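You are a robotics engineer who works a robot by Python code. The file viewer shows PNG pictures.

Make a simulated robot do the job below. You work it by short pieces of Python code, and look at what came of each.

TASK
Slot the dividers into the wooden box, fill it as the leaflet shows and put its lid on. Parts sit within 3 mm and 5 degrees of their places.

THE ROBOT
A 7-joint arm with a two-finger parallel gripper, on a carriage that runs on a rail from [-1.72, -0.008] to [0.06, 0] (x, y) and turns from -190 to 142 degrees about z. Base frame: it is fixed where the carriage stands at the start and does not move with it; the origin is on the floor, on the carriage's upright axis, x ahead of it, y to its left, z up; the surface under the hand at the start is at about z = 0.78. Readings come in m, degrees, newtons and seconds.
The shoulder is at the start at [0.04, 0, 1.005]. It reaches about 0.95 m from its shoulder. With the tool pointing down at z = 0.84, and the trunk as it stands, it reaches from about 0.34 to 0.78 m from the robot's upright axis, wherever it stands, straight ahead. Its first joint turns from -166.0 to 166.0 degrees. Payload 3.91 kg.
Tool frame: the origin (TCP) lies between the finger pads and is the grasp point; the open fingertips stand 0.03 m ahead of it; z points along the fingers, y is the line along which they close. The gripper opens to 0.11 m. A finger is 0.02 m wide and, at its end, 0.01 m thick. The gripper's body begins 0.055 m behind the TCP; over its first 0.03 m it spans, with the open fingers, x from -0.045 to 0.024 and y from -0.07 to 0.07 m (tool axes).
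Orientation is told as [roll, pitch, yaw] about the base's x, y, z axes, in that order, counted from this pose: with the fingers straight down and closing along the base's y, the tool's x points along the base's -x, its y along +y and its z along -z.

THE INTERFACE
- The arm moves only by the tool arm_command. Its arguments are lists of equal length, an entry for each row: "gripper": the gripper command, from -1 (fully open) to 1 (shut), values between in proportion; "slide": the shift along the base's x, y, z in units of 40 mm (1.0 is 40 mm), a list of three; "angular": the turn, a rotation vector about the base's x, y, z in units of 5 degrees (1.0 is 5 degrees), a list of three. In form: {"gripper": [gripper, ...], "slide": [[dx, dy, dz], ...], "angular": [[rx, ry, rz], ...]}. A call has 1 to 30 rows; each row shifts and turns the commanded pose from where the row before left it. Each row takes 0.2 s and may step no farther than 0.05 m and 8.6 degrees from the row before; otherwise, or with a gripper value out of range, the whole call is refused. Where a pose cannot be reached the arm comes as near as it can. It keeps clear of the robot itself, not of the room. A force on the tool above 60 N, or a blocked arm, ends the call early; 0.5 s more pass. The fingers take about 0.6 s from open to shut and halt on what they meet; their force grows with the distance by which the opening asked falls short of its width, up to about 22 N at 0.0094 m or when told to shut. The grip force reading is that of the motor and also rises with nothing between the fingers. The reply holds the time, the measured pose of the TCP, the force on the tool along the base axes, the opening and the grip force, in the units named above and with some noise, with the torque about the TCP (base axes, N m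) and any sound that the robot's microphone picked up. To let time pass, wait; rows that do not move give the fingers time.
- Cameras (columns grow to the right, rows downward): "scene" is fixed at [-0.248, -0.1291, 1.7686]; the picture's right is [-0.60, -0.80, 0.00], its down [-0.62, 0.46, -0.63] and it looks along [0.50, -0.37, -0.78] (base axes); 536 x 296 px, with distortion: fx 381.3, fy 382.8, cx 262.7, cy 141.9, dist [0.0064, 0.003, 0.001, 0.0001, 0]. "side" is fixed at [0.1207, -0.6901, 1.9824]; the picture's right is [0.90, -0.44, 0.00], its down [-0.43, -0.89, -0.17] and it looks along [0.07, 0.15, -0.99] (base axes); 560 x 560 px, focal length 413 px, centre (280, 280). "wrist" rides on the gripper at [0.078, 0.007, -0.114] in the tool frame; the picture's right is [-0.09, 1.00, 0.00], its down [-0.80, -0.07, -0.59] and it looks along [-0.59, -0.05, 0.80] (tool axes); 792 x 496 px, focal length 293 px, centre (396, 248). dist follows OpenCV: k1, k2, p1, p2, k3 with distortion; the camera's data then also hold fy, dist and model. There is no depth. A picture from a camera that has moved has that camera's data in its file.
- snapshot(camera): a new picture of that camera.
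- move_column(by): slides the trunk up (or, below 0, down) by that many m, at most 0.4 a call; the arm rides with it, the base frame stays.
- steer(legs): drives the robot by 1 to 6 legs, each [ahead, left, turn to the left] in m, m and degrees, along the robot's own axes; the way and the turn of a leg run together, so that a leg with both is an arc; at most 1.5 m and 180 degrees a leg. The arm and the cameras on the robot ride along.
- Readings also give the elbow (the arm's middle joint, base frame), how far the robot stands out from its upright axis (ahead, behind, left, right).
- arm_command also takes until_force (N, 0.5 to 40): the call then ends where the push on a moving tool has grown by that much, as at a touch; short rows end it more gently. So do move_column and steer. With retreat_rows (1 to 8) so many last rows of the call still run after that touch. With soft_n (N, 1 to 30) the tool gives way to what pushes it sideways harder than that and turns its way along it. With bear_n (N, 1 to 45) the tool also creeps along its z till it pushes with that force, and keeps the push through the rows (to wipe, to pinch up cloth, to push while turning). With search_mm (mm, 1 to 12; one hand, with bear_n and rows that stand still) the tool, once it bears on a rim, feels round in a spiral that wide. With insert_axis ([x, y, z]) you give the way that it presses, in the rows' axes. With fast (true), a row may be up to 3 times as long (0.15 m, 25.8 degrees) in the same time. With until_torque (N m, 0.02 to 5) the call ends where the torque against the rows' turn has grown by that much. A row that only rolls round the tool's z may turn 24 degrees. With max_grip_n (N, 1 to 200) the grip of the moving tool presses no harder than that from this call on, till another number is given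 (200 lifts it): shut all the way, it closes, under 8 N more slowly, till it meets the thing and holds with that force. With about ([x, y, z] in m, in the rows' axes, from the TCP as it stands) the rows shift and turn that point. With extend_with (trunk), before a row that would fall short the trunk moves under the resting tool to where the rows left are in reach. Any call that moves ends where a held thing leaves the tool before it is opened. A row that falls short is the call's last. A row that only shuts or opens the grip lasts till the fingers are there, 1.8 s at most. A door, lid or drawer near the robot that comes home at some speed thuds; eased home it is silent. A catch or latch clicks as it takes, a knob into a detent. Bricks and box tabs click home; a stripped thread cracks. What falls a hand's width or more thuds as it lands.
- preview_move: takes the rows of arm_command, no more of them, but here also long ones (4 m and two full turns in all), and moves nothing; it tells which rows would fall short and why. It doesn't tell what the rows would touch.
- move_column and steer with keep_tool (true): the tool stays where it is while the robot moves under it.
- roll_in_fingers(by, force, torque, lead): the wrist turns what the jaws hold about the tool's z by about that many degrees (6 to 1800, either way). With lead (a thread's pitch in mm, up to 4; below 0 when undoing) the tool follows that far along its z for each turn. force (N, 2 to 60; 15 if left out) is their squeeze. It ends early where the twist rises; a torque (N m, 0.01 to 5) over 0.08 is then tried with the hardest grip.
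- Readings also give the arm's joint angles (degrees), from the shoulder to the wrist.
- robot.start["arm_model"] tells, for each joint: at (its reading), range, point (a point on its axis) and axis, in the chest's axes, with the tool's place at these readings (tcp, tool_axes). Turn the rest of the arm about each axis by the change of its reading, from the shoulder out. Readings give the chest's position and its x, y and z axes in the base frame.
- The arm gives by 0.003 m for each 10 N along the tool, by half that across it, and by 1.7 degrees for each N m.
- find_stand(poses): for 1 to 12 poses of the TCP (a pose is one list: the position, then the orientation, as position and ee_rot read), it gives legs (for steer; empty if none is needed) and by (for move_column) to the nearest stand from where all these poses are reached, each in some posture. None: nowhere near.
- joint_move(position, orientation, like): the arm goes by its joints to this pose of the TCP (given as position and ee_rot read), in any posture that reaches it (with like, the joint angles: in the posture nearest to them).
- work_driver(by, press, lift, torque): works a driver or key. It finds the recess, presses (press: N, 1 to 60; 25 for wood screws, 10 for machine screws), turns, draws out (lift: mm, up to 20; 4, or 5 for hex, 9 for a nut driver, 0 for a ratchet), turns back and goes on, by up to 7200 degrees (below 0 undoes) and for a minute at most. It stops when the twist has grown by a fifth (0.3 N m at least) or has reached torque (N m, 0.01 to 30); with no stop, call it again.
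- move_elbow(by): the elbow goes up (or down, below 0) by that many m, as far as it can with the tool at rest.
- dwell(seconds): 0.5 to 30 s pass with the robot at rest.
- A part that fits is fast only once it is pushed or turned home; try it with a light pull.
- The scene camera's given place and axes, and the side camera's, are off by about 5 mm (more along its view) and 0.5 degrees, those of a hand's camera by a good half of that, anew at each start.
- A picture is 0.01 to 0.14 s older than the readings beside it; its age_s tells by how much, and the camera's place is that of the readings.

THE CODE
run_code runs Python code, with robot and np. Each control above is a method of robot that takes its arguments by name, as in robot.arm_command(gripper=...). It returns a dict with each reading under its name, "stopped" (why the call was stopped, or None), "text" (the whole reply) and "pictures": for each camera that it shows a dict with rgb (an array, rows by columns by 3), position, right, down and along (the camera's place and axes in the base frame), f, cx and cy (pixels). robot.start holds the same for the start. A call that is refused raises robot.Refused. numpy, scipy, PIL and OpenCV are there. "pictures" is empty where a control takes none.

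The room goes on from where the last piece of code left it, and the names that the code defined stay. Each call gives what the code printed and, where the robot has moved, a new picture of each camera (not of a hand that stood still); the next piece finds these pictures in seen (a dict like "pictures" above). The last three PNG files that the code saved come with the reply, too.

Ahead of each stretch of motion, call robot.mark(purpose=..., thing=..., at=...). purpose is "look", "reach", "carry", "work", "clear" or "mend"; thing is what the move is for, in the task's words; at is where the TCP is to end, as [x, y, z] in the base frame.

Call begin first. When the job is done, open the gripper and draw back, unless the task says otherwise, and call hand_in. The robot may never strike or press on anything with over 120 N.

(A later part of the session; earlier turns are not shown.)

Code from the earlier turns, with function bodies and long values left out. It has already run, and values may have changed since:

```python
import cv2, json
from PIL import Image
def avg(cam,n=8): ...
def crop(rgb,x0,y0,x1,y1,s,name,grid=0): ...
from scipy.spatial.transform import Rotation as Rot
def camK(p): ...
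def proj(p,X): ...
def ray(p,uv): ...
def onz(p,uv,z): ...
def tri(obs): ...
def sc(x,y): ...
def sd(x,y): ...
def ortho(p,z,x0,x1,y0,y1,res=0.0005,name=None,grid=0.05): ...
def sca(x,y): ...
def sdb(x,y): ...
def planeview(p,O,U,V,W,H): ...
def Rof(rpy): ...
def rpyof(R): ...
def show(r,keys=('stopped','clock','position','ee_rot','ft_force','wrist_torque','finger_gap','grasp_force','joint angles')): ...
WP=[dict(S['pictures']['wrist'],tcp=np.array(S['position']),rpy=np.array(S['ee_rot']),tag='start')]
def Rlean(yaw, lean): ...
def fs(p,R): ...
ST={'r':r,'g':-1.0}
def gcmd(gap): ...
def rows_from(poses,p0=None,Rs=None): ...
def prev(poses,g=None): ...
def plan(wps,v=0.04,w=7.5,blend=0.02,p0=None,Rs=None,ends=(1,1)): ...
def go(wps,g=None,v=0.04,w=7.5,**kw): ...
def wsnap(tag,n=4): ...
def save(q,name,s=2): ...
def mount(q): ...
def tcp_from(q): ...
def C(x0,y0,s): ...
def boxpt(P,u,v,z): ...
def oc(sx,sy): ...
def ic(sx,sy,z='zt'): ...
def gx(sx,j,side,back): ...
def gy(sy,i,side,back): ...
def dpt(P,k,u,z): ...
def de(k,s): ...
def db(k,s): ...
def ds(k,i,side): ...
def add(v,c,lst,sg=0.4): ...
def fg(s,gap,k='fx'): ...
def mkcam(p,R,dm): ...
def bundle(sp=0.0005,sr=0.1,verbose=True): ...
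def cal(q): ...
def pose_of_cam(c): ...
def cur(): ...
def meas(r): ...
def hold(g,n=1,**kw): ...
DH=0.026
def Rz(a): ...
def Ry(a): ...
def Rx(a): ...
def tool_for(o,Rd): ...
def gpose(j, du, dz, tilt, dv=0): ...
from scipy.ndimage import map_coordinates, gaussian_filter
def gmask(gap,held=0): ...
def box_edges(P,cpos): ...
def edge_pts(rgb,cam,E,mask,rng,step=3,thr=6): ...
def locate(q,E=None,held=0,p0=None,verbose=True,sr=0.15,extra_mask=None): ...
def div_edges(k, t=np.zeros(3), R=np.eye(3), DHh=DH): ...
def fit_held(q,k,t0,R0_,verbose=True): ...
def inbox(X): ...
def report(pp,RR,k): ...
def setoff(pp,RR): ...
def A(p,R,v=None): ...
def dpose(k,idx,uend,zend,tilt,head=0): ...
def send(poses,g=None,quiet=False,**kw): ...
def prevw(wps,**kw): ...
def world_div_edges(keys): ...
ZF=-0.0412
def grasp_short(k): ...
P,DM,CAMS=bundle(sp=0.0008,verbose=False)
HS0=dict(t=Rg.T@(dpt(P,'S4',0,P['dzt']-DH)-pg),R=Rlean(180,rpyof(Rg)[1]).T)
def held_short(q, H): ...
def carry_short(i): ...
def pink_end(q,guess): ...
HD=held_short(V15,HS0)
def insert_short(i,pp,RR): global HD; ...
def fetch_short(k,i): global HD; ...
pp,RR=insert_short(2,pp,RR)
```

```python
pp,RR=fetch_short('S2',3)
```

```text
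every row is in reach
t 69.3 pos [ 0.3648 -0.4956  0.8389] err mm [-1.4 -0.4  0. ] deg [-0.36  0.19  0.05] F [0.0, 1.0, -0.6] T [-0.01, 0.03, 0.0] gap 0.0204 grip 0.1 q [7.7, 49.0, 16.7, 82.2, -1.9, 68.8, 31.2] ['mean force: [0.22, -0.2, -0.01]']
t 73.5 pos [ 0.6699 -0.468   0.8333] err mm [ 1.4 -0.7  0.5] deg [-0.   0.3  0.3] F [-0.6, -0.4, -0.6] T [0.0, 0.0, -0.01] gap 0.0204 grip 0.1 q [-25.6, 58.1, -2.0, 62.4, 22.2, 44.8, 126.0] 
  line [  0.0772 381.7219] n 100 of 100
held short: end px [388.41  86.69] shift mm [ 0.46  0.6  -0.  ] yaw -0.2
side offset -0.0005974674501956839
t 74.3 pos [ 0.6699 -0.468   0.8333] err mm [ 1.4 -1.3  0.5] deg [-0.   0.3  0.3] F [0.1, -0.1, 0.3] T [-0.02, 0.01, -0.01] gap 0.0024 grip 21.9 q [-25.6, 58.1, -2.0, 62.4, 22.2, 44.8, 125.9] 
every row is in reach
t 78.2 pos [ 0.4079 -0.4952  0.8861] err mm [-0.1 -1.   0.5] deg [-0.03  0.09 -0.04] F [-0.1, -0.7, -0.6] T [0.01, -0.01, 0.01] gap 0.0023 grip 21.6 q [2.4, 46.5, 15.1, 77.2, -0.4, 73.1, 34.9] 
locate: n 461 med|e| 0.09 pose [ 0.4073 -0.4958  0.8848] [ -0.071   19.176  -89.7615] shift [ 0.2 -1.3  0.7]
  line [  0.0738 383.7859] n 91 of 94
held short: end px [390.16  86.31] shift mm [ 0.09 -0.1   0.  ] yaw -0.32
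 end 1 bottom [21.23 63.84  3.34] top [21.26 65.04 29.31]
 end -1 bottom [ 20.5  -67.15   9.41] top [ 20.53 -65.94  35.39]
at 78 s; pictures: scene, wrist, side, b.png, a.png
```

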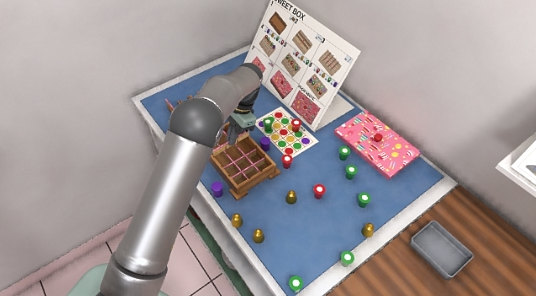

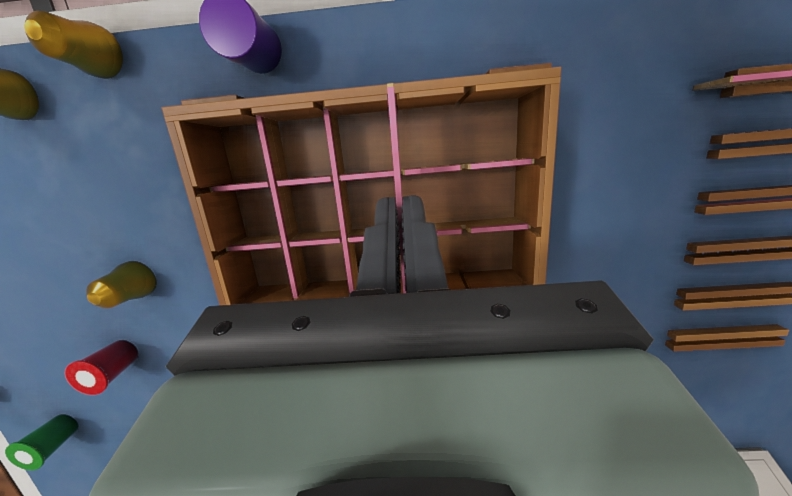

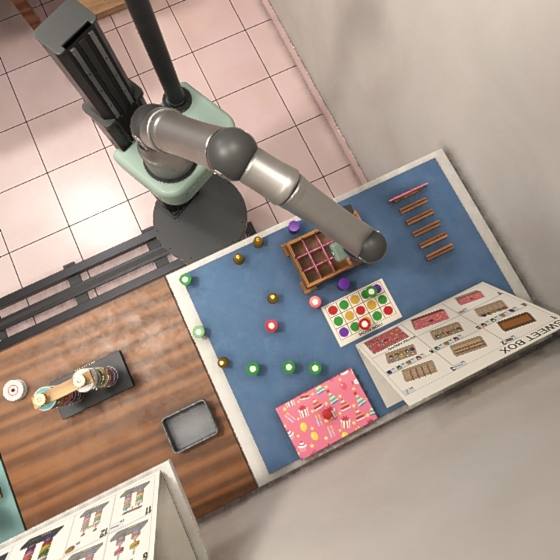

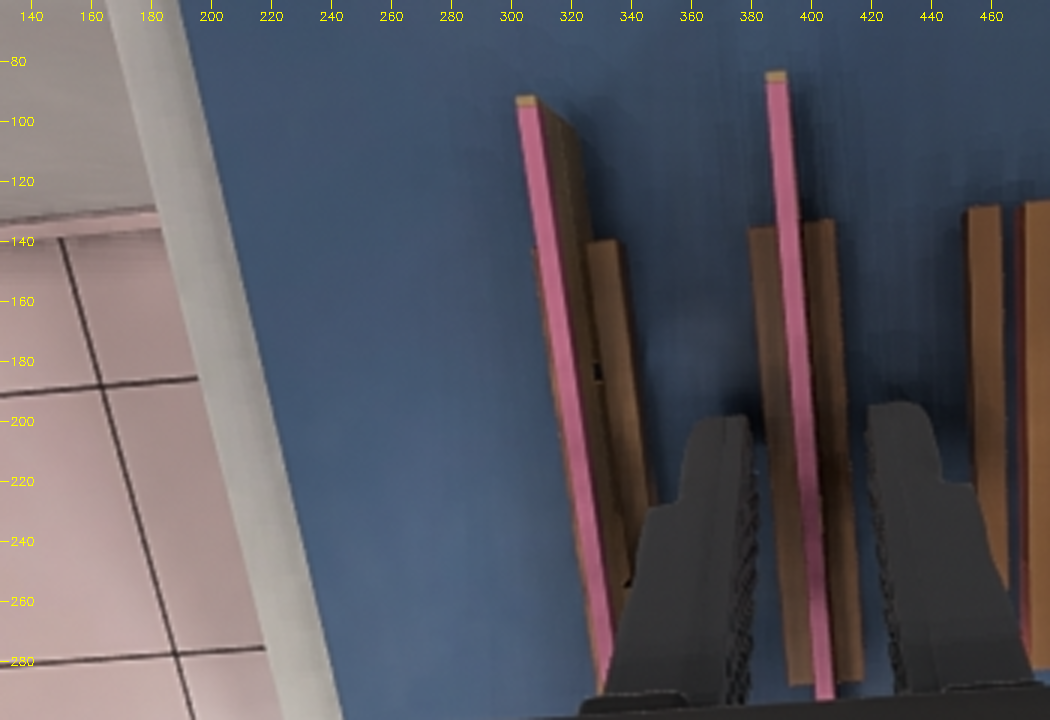

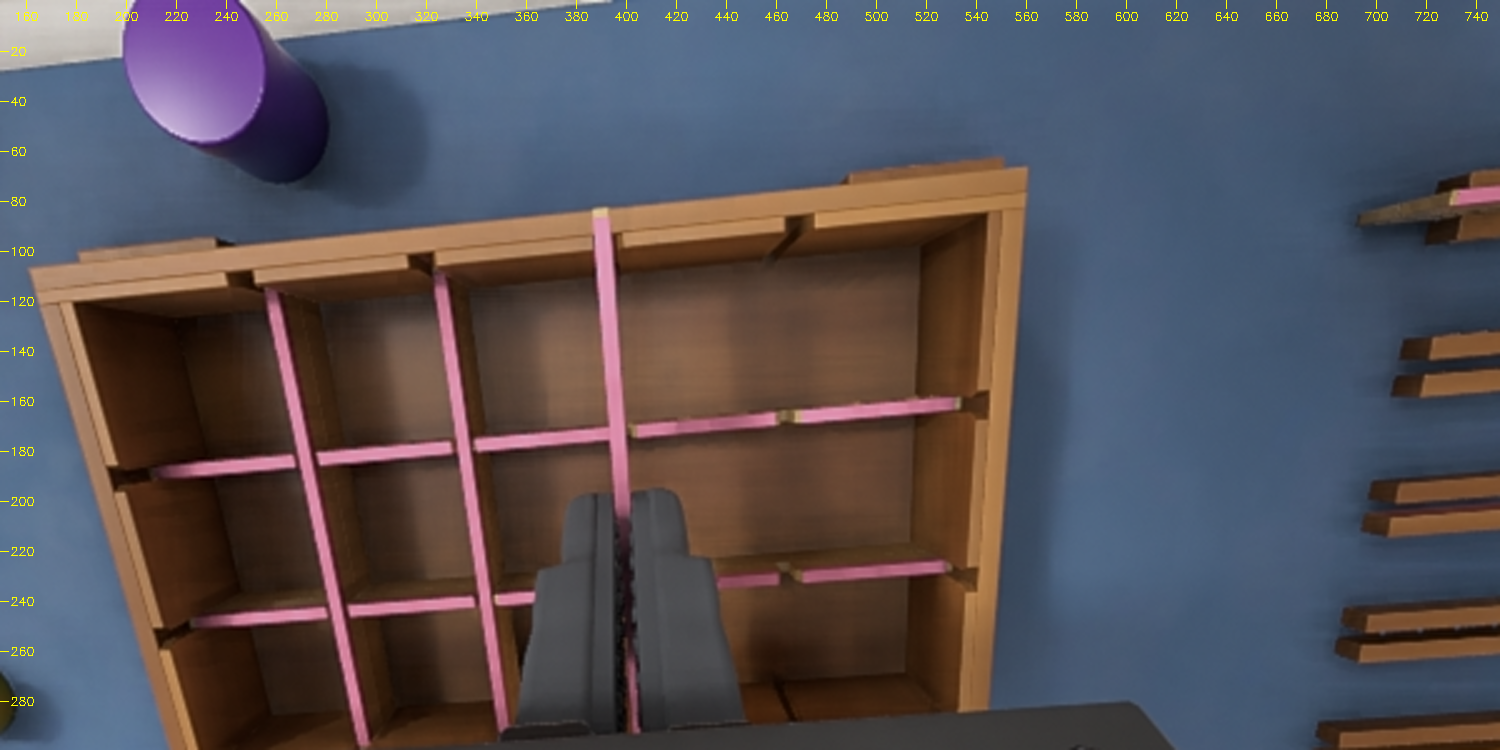

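```python
pp,RR=insert_short(3,pp,RR)
```

```text
t 82.0 pos [ 0.4083 -0.4955  0.8375] err mm [-0.3 -0.8  0. ] deg [-0.18  0.16  0.14] F [-0.1, -0.1, 0.1] T [-0.01, -0.03, 0.04] gap 0.0023 grip 22.2 q [2.4, 51.9, 14.8, 75.9, -0.1, 71.5, 33.4] ['touch in row 17 of 17']
locate: n 446 med|e| 0.06 pose [ 0.4069 -0.4972  0.8388] [ -0.2413  21.7537 -89.385 ] shift [-1.6 -1.6  3.1]
  line [  0.0753 383.5901] n 93 of 93
held short: end px [390.14  86.91] shift mm [-0.25 -0.07 -0.  ] yaw 0.09
 end 1 bottom [ 20.18  64.27 -39.47] top [ 20.28  64.3  -13.47]
 end -1 bottom [ 20.65 -66.86 -39.29] top [ 20.75 -66.82 -13.29]
at 82 s; pictures: scene, wrist, side, a.png
```

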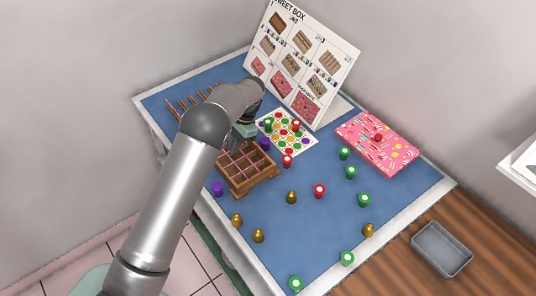

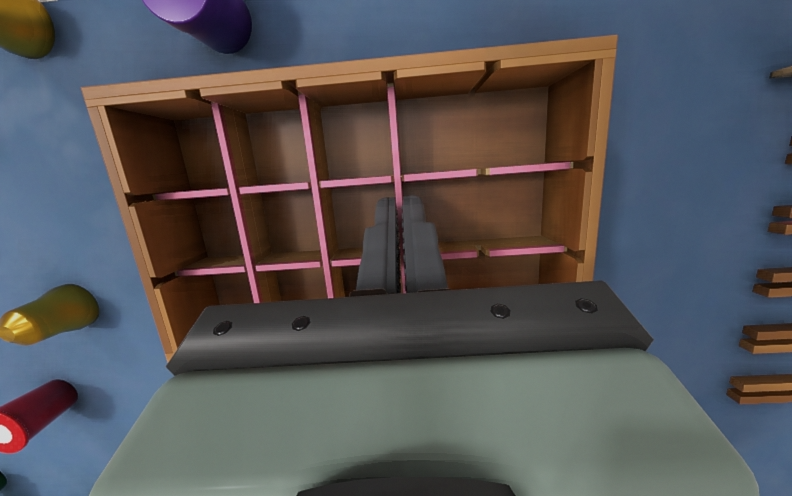

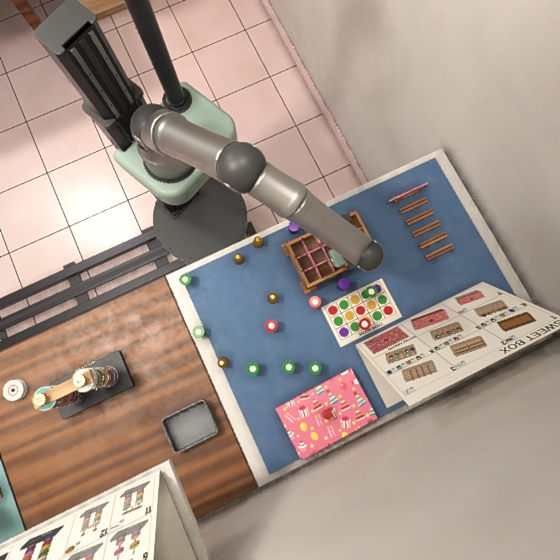

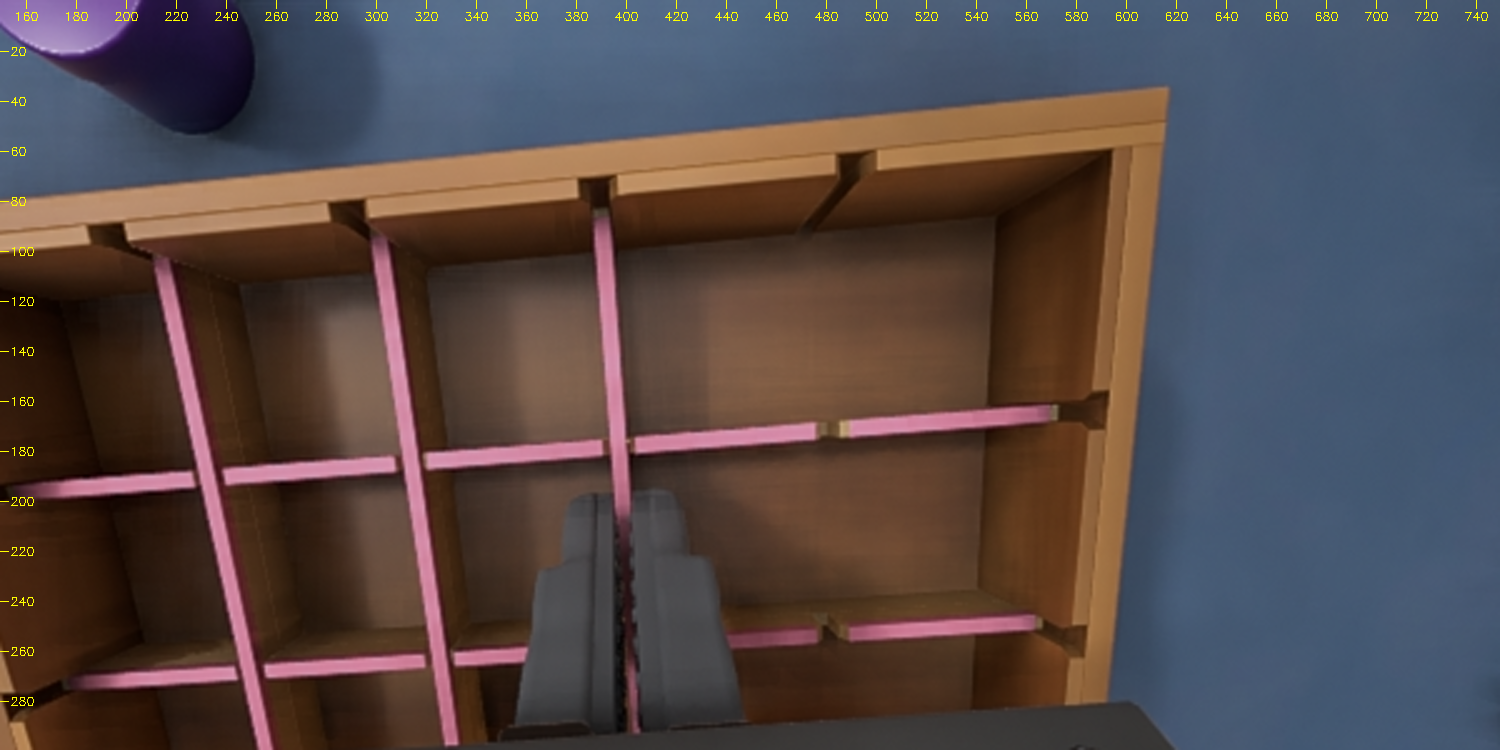

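```python
locate1=locate
def locate(q,E=None,held=0,verbose=True,extra_mask=None,cmd=None):
    p,R=tcp_from(q); pc,Rc=cur() if cmd is None else cmd
    pm=(p+pc+q['tcp'])/3; Rm=Rot.from_matrix([R,Rof(q['rpy'])]).mean().as_matrix()
    mask=gmask(q['gap'],held)
    if extra_mask is not None: mask=mask*extra_mask
    best=None
    for d in ([0,0,0],[0,0,.0015],[0,0,-.0015],[.001,0,0],[-.001,0,0],[0,.001,0],[0,-.001,0]):
        pp,RR,c=locate1(q,E,held,(pm+d,Rm),False,extra_mask=extra_mask)
        pts=edge_pts(q['rgb'],c,box_edges(P,c['position']) if E is None else E,mask,1.5)
        X=np.array([a[0] for a in pts]);U=np.array([a[1] for a in pts]);N=np.array([a[2] for a in pts])
        e=((proj(c,X)-U)*N).sum(1); sc_=np.exp(-(e/0.3)**2).sum()
        if best is None or sc_>best[0]: best=(sc_,pp,RR,c,len(e))
    _,pp,RR,c,n=best
    if verbose: print('locate: score %.0f of %d'%(best[0],n),'pose',pp,rpyof(RR).round(2),'vs cmd',((pp-pc)*1000).round(1))
    return pp,RR,c
pp,RR,c=locate(WP[-1],held=2); report(pp,RR,'S')
zb=inbox(pp+RR@HD['t'])[2]; print(zb)
if zb<-0.040: pp,RR=fetch_short('S1',4)
```

```text
locate: score 460 of 612 pose [ 0.4078 -0.4966  0.837 ] [ -0.09  21.71 -89.37] vs cmd [-0.7 -1.9 -0.5]
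 end 1 bottom [ 21.27  64.79 -41.27] top [ 21.31  64.85 -15.27]
 end -1 bottom [ 21.64 -66.33 -40.99] top [ 21.68 -66.28 -14.99]
-0.04113049667018975
every row is in reach
t 82.7 pos [ 0.4082 -0.4956  0.8374] err mm [-0.4 -0.9 -0.1] deg [-0.18  0.16  0.14] F [-1.3, 0.1, 0.3] T [0.01, -0.01, 0.02] gap 0.0205 grip 0.0 q [2.4, 51.9, 14.8, 75.9, -0.1, 71.5, 33.4] ['mean force: [0.12, -0.05, 0.29]']
t 86.9 pos [ 0.6692 -0.4284  0.8323] err mm [ 0.7 -1.2 -0.5] deg [0.19 0.   0.47] F [-0.5, 0.7, 0.5] T [0.03, 0.0, 0.0] gap 0.0205 grip 0.1 q [-28.7, 54.1, -2.7, 70.8, 24.7, 40.2, 125.3] 
  line [  0.0762 379.9928] n 100 of 100
held short: end px [386.57  86.39] shift mm [ 0.67  1.62 -0.  ] yaw -0.35
side offset -0.0016217510968872366
t 87.5 pos [ 0.6691 -0.4245  0.8329] err mm [0.6 1.  0.1] deg [0.19 0.   0.37] F [0.6, -1.0, 0.7] T [-0.03, 0.01, -0.01] gap 0.0023 grip 22.2 q [-28.9, 53.9, -2.8, 71.1, 24.7, 40.0, 125.5] 
every row is in reach
t 91.4 pos [ 0.4513 -0.496   0.8871] err mm [ 0.3 -1.8  1.4] deg [-0.53  0.19  0.1 ] F [0.2, -0.6, -1.0] T [0.01, 0.02, 0.03] gap 0.0022 grip 22.1 q [-2.6, 49.7, 13.4, 70.3, 0.9, 75.7, 37.3] 
locate: score 348 of 464 pose [ 0.4504 -0.496   0.8861] [  0.05  18.7  -89.71] vs cmd [-0.6 -1.7  0.5]
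  line [  0.0731 383.8659] n 95 of 95
held short: end px [390.14  85.72] shift mm [ 0.13 -0.07 -0.  ] yaw -0.36
 end 1 bottom [64.49 63.3   4.06] top [64.47 64.72 30.02]
 end -1 bottom [ 63.68 -67.62  11.22] top [ 63.66 -66.2   37.19]
at 91 s; pictures: scene, wrist, side, b.png, a.png
```

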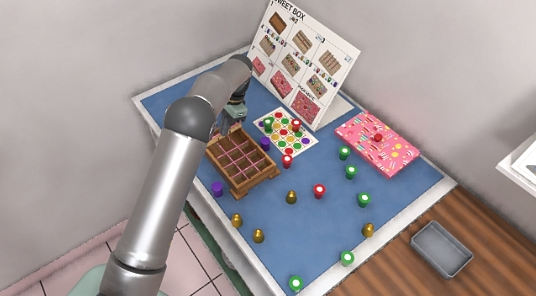

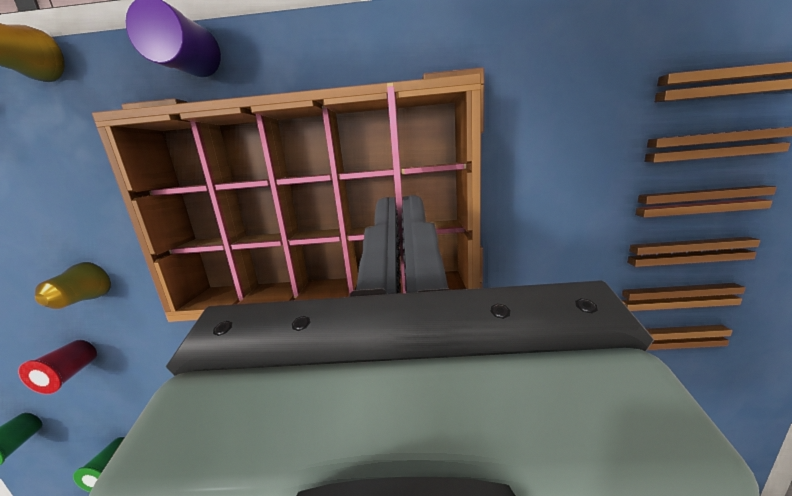

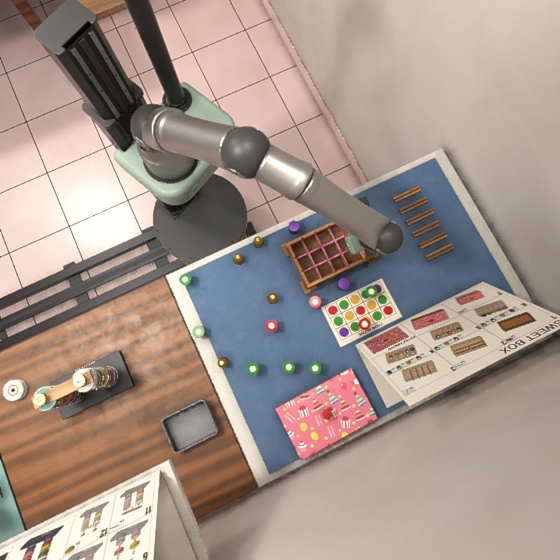

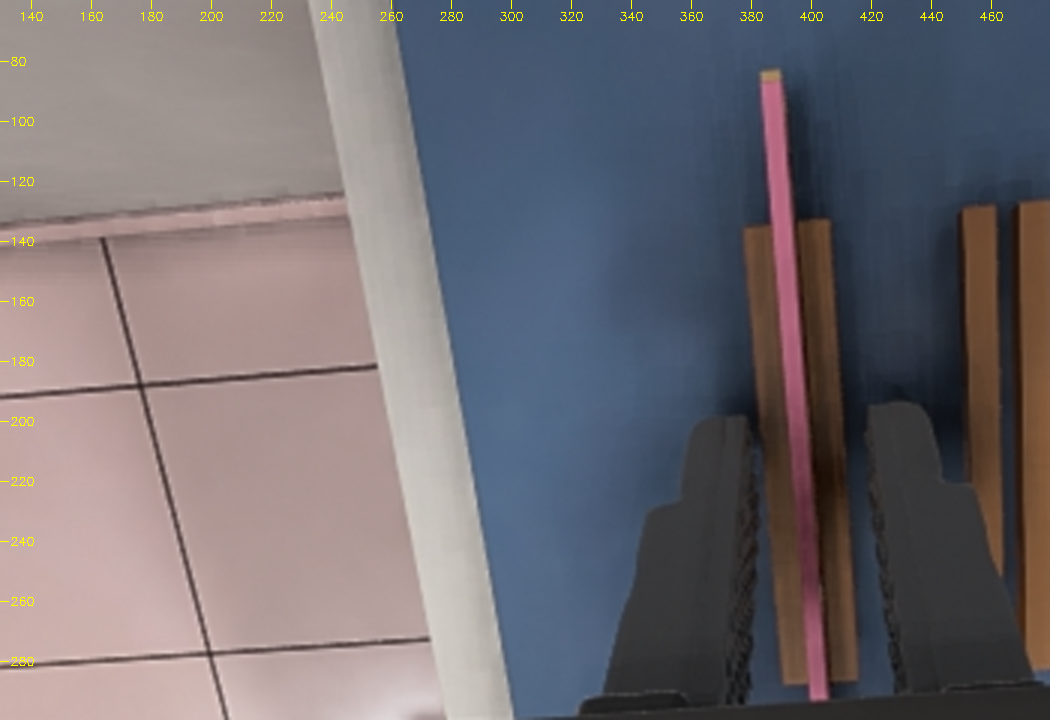

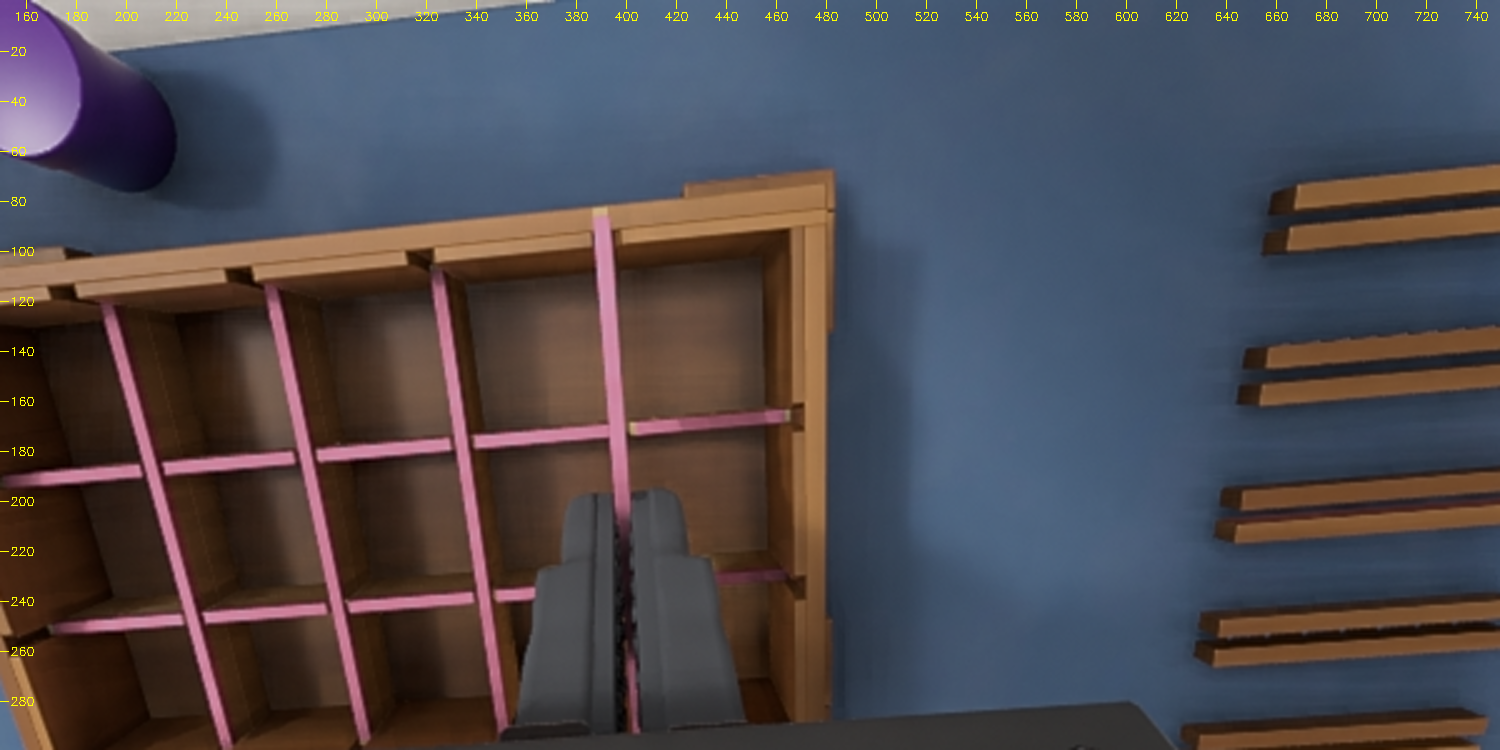

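```python
pp,RR=insert_short(4,pp,RR)
print([ (i,q['tag']) for i,q in enumerate(WP)])
```

```text
t 95.2 pos [ 0.4519 -0.4956  0.8374] err mm [ 0.4 -1.   0. ] deg [-0.26  0.04  0.22] F [0.4, 0.1, 0.7] T [0.01, 0.0, -0.01] gap 0.0022 grip 21.7 q [-2.2, 55.4, 13.5, 68.5, 1.7, 74.9, 35.6] ['touch in row 16 of 17']
locate: score 463 of 632 pose [ 0.4508 -0.4961  0.837 ] [  0.11  22.12 -89.33] vs cmd [-0.7 -1.6 -0.4]
  line [  0.0758 383.4566] n 93 of 93
held short: end px [390.07  87.22] shift mm [-0.63 -0.09  0.  ] yaw 0.15
 end 1 bottom [ 64.4   65.28 -40.73] top [ 64.36  65.15 -14.73]
 end -1 bottom [ 64.76 -65.84 -41.39] top [ 64.72 -65.98 -15.39]
[(0, 'start'), (1, 'V1'), (2, 'V2'), (3, 'V3'), (4, 'V4'), (5, 'V5'), (6, 'V6'), (7, 'V7'), (8, 'V8'), (9, 'V9'), (10, 'V10'), (11, 'V11'), (12, 'V12'), (13, 'V13'), (14, 'V14'), (15, 'V15'), (16, 'ins'), (17, 'gS3'), (18, 'hS3'), (19, 'ins'), (20, 'gS2'), (21, 'hS2'), (22, 'ins'), (23, 'gS1'), (24, 'hS1'), (25, 'ins')]
at 95 s; pictures: scene, wrist, side, a.png
```

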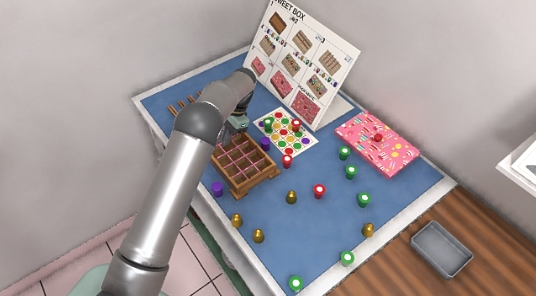

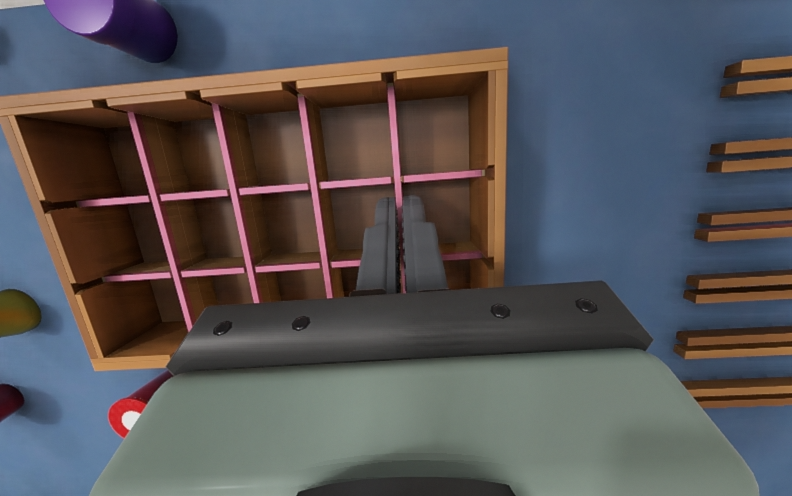

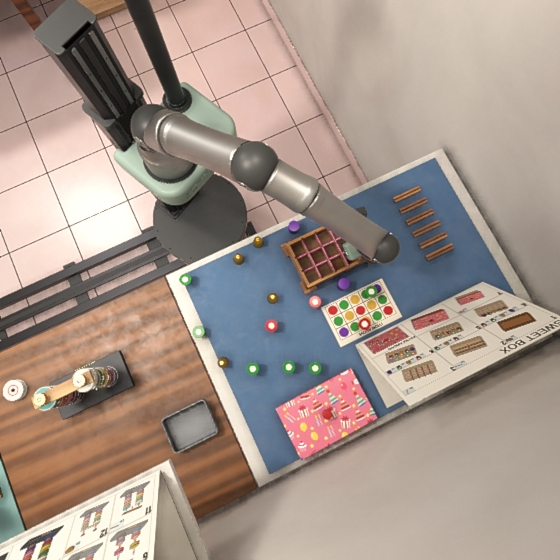

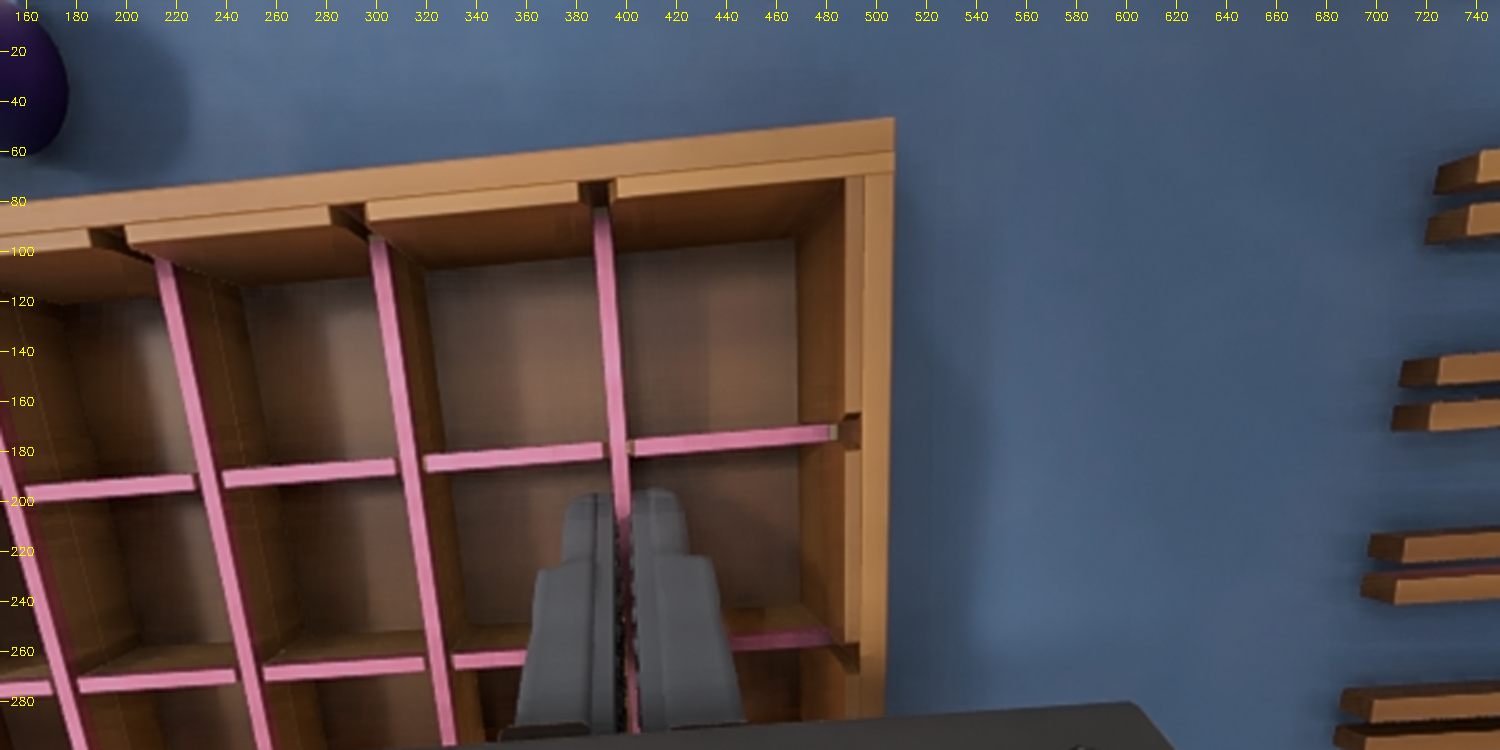

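```python
LC={}
for i in (1,2,3,7,8,9,12,13,15,16,18,19,21,22,24,25):
    q=WP[i]; LC[i]=locate(q,held=2 if q['gap']<0.01 else 0,verbose=False,cmd=tcp_from(q))[2]
SW={'G1':(-0.035,-0.385),'G2':(-0.06,-0.54),'G3':(0.033,-0.70),'G4':(0.126,-0.737),'G5':(0.189,-0.77),'G6':(0.428,-0.65),'R1':(0.131,-0.613),'R2':(0.272,-0.606),'R3':(0.368,-0.722),
    'P1':(0.316,-0.379),'P2':(0.369,-0.594),'Y1':(0.128,-0.393),'Y2':(0.2,-0.374),'Y3':(0.168,-0.543),'Y4':(-0.033,-0.647)}
def white_disc(c,guess,rad):
    u=proj(c,guess); H,W=c['rgb'].shape[:2]
    im=c['rgb'].astype(float); mn=im.min(2); mx=im.max(2)
    m=((mx-mn)<0.22*mx)&(mx>130)
    n,lab,st,cen=cv2.connectedComponentsWithStats(m.astype(np.uint8))
    d=np.linalg.norm(guess-c['position']); rpx=c['f']*0.008/d
    best=None
    for j in range(1,n):
        x,y,w,h,a=st[j]
        if x==0 or y==0 or x+w>=W or y+h>=H: continue
        if np.linalg.norm(cen[j]-u)<rad*c['f']/d and 0.5*np.pi*rpx**2<a<4*np.pi*rpx**2:
            cnt=cv2.findContours((lab==j).astype(np.uint8),cv2.RETR_EXTERNAL,cv2.CHAIN_APPROX_NONE)[0][0][:,0]
            Xs=np.array([onz(c,p,guess[2]) for p in cnt]); A_=np.c_[2*Xs[:,:2],np.ones(len(Xs))]; s=np.linalg.lstsq(A_,(Xs[:,:2]**2).sum(1),rcond=None)[0]
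            rr=np.linalg.norm(Xs[:,:2]-s[:2],axis=1)
            if rr.std()<0.0006: best=(proj(c,np.r_[s[:2],guess[2]]),rr.mean())
    return best
TOP={}
for k,xy in SW.items():
    if k[0] not in 'GR': continue
    g=np.r_[xy,0.826]; obs=[]
    for i,c in LC.items():
        if (c['along']@(g-c['position']))<0.03: continue
        b=white_disc(c,g,0.012)
        if b: obs.append((c,b[0],i,b[1]))
    if len(obs)>1:
        X,e=tri([(o[0],o[1]) for o in obs]); TOP[k]=X; print(k,X,[(o[2],round(o[3]*1000,1),round(x*1000,1)) for o,x in zip(obs,e)])
    elif obs: print(k,'one',onz(obs[0][0],obs[0][1],0.826),obs[0][2])
```

```text
G2 one [-0.0518 -0.535   0.826 ] 1
G3 [ 0.0391 -0.6965  0.8257] [(1, np.float64(7.6), np.float64(0.3)), (18, np.float64(7.7), np.float64(0.6)), (21, np.float64(7.7), np.float64(0.3))]
G6 [ 0.431  -0.6466  0.8274] [(7, np.float64(7.9), np.float64(0.2)), (8, np.float64(7.9), np.float64(0.2)), (9, np.float64(8.0), np.float64(0.4)), (12, np.float64(7.8), np.float64(0.2)), (13, np.float64(7.9), np.float64(0.2))]
R1 [ 0.1355 -0.6121  0.8258] [(1, np.float64(7.3), np.float64(0.2)), (18, np.float64(7.5), np.float64(0.5)), (19, np.float64(7.6), np.float64(0.4)), (21, np.float64(7.5), np.float64(0.1)), (24, np.float64(7.4), np.float64(0.6))]
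R2 [ 0.2756 -0.6044  0.8251] [(1, np.float64(7.1), np.float64(0.1)), (13, np.float64(7.7), np.float64(0.1))]
R3 [ 0.3714 -0.7207  0.8264] [(3, np.float64(7.6), np.float64(0.1)), (7, np.float64(7.7), np.float64(0.2)), (8, np.float64(7.7), np.float64(0.1))]
at 95 s; pictures: none, as the robot has not moved
```

```python
def cmask(rgb,kind):
    im=rgb.astype(float)+4; r,g,b=im[...,0],im[...,1],im[...,2]
    if kind=='Y': m=(b<0.62*np.maximum(r,g))|((r>200)&(g>180)&(b<r-8))
    if kind=='R': m=(r>1.5*g)&(r>1.05*b)
    if kind=='G': m=(g>1.25*r)&(g>1.08*b)
    if kind=='P': m=(r>1.12*g)&(b>1.22*g)
    return m
from scipy.ndimage import binary_fill_holes, distance_transform_edt
def sil(c,k,xy):
    m=cmask(c['rgb'],k[0]).astype(np.uint8); m=cv2.morphologyEx(m,cv2.MORPH_CLOSE,np.ones((3,3),np.uint8))
    m=binary_fill_holes(m).astype(np.uint8)
    n,lab,st,cen=cv2.connectedComponentsWithStats(m)
    u=proj(c,np.r_[xy,0.81]).round().astype(int)
    if not(0<=u[0]<792 and 0<=u[1]<496): return None
    j=lab[u[1],u[0]]
    if j==0: return None
    x,y,w,h,a=st[j]
    if x==0 or y==0 or x+w>=792 or y+h>=496 or w>170 or h>170: return None
    mm=lab==j
    return distance_transform_edt(~mm)-distance_transform_edt(mm)+np.where(mm,0.5,-0.5)
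def carve(k,views,xy0):
    Ds=[(LC[i],sil(LC[i],k,xy0),i) for i in views]; Ds=[d for d in Ds if d[1] is not None]
    zs=np.arange(0.7865,0.834,0.002); th=np.linspace(0,2*np.pi,36,endpoint=False); rs=np.arange(0,0.02,0.00025)
    def prof(xy):
        Z,Rr,T=np.meshgrid(zs,rs,th,indexing='ij'); X=np.stack([xy[0]+Rr*np.cos(T),xy[1]+Rr*np.sin(T),Z],-1); mx=np.full(Z.shape[:2],-9.)
        for c,D,i in Ds:
            u=proj(c,X); mx=np.maximum(mx,map_coordinates(D,[u[...,1],u[...,0]],order=1,mode='nearest').max(2))
        return (np.cumsum(mx>0.2,1)==0).sum(1)*0.00025
    best=np.array(xy0,float)
    for stp in (0.002,0.001,0.0005):
        for it in range(6):
            cand=[best+np.array(d)*stp for d in ((0,0),(1,0),(-1,0),(0,1),(0,-1),(1,1),(-1,-1),(1,-1),(-1,1))]
            j=int(np.argmax([(prof(x)**2).sum() for x in cand])); best=cand[j]
            if j==0: break
    print(k,[d[2] for d in Ds],best); print('   ',' '.join('%.0f:%.1f'%((z-0.7875)*1000,r*1000) for z,r in zip(zs,prof(best))))
    return best
XY={}
XY['Y3']=carve('Y3',(1,15,16,18,19,21,24),(0.172,-0.541))
XY['Y2']=carve('Y2',(2,18,21),(0.203,-0.372))
XY['Y1']=carve('Y1',(2,15),(0.131,-0.391))
carve('R1',(1,18,19,21,24),TOP['R1'][:2])
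XY['P1']=carve('P1',(1,2,21,24),(0.318,-0.377))
XY['P2']=carve('P2',(7,8,9),(0.371,-0.592))
```

```text
Y3 [1, 15, 16, 18, 19, 21, 24] [ 0.173 -0.54 ]
    -1:9.0 1:9.2 3:9.8 5:10.2 7:10.0 9:10.2 11:10.0 13:10.2 15:10.2 17:10.5 19:10.8 21:10.5 23:10.5 25:10.5 27:10.5 29:10.8 31:11.0 33:9.8 35:8.0 37:6.0 39:3.8 41:1.0 43:0.0 45:0.0
Y2 [2] [ 0.21 -0.37]
    -1:9.8 1:11.2 3:12.8 5:13.8 7:14.0 9:15.0 11:15.2 13:14.5 15:14.2 17:13.8 19:13.5 21:13.2 23:12.8 25:12.5 27:12.5 29:12.0 31:11.5 33:11.0 35:10.5 37:10.2 39:9.8 41:8.5 43:6.8 45:5.2
Y1 [2, 15] [ 0.131  -0.3915]
    -1:14.2 1:14.8 3:14.8 5:14.2 7:13.5 9:12.8 11:12.5 13:12.2 15:12.0 17:12.0 19:11.8 21:11.5 23:11.5 25:11.5 27:11.5 29:11.5 31:11.0 33:9.2 35:7.5 37:5.8 39:3.0 41:0.5 43:0.0 45:0.0
R1 [1, 18, 19, 21, 24] [ 0.1345 -0.6121]
    -1:4.8 1:5.2 3:6.0 5:6.5 7:7.2 9:7.5 11:8.2 13:8.8 15:9.2 17:9.5 19:10.2 21:11.0 23:12.0 25:13.0 27:13.2 29:13.8 31:13.8 33:14.5 35:15.8 37:16.0 39:13.5 41:9.8 43:5.8 45:2.0
P1 [1, 2] [ 0.3185 -0.377 ]
    -1:8.2 1:8.5 3:9.0 5:9.5 7:10.0 9:10.5 11:11.0 13:11.5 15:12.0 17:12.8 19:13.2 21:13.8 23:14.2 25:14.5 27:14.8 29:15.0 31:15.0 33:15.0 35:15.5 37:15.2 39:14.2 41:12.5 43:11.0 45:9.5
P2 [7, 8, 9] [ 0.372 -0.596]
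    -1:13.0 1:13.5 3:13.8 5:14.0 7:14.5 9:14.8 11:15.0 13:15.2 15:15.8 17:16.0 19:16.0 21:16.2 23:16.5 25:16.8 27:17.0 29:17.0 31:16.5 33:15.8 35:14.8 37:13.8 39:12.8 41:11.8 43:10.5 45:9.2
at 95 s; pictures: none, as the robot has not moved
```

```python
def overlay(c,xy,prof,z0=0.7875,s=5,half=55):
    u=proj(c,np.r_[xy,z0+0.02]); x0=int(np.clip(u[0]-half,0,c['rgb'].shape[1]-2*half)); y0=int(np.clip(u[1]-half,0,c['rgb'].shape[0]-2*half))
    im=cv2.resize(c['rgb'][y0:y0+2*half,x0:x0+2*half],None,fx=s,fy=s,interpolation=cv2.INTER_CUBIC).copy()
    im=np.clip(255*(im/255.)**0.7,0,255).astype(np.uint8)
    th=np.linspace(0,2*np.pi,40)
    for z,r in prof:
        X=np.c_[xy[0]+r*np.cos(th)/1000,xy[1]+r*np.sin(th)/1000,np.full(40,z0+z/1000)]
        for a in (proj(c,X)-[x0,y0]+.5)*s: cv2.circle(im,(int(a[0]),int(a[1])),1,(0,255,255),-1)
    return im
def sheet(ims,name,cols=3):
    while len(ims)%cols: ims.append(np.zeros_like(ims[0]))
    Image.fromarray(np.vstack([np.hstack(ims[i:i+cols]) for i in range(0,len(ims),cols)])).save(name)
PC=[(0,12),(37,14),(38.2,16)]; PP=[(0,13),(34,16.5)]; PY=[(0,15),(4,15),(18,11),(31,11),(37.5,5)]
sheet([overlay(LC[19],TOP['R1'][:2],PC),overlay(LC[1],TOP['R1'][:2],PC),overlay(LC[7],TOP['R3'][:2],PC,0.7885),
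       overlay(LC[2],(0.3185,-0.377),PP),overlay(LC[24],(0.3185,-0.377),PP),overlay(LC[9],(0.371,-0.593),PP),
       overlay(LC[22],(0.173,-0.540),PY),overlay(LC[2],(0.131,-0.3915),PY),overlay(LC[18],(0.205,-0.373),PY)],'a.png')
```

```text
at 95 s; pictures: a.png
```

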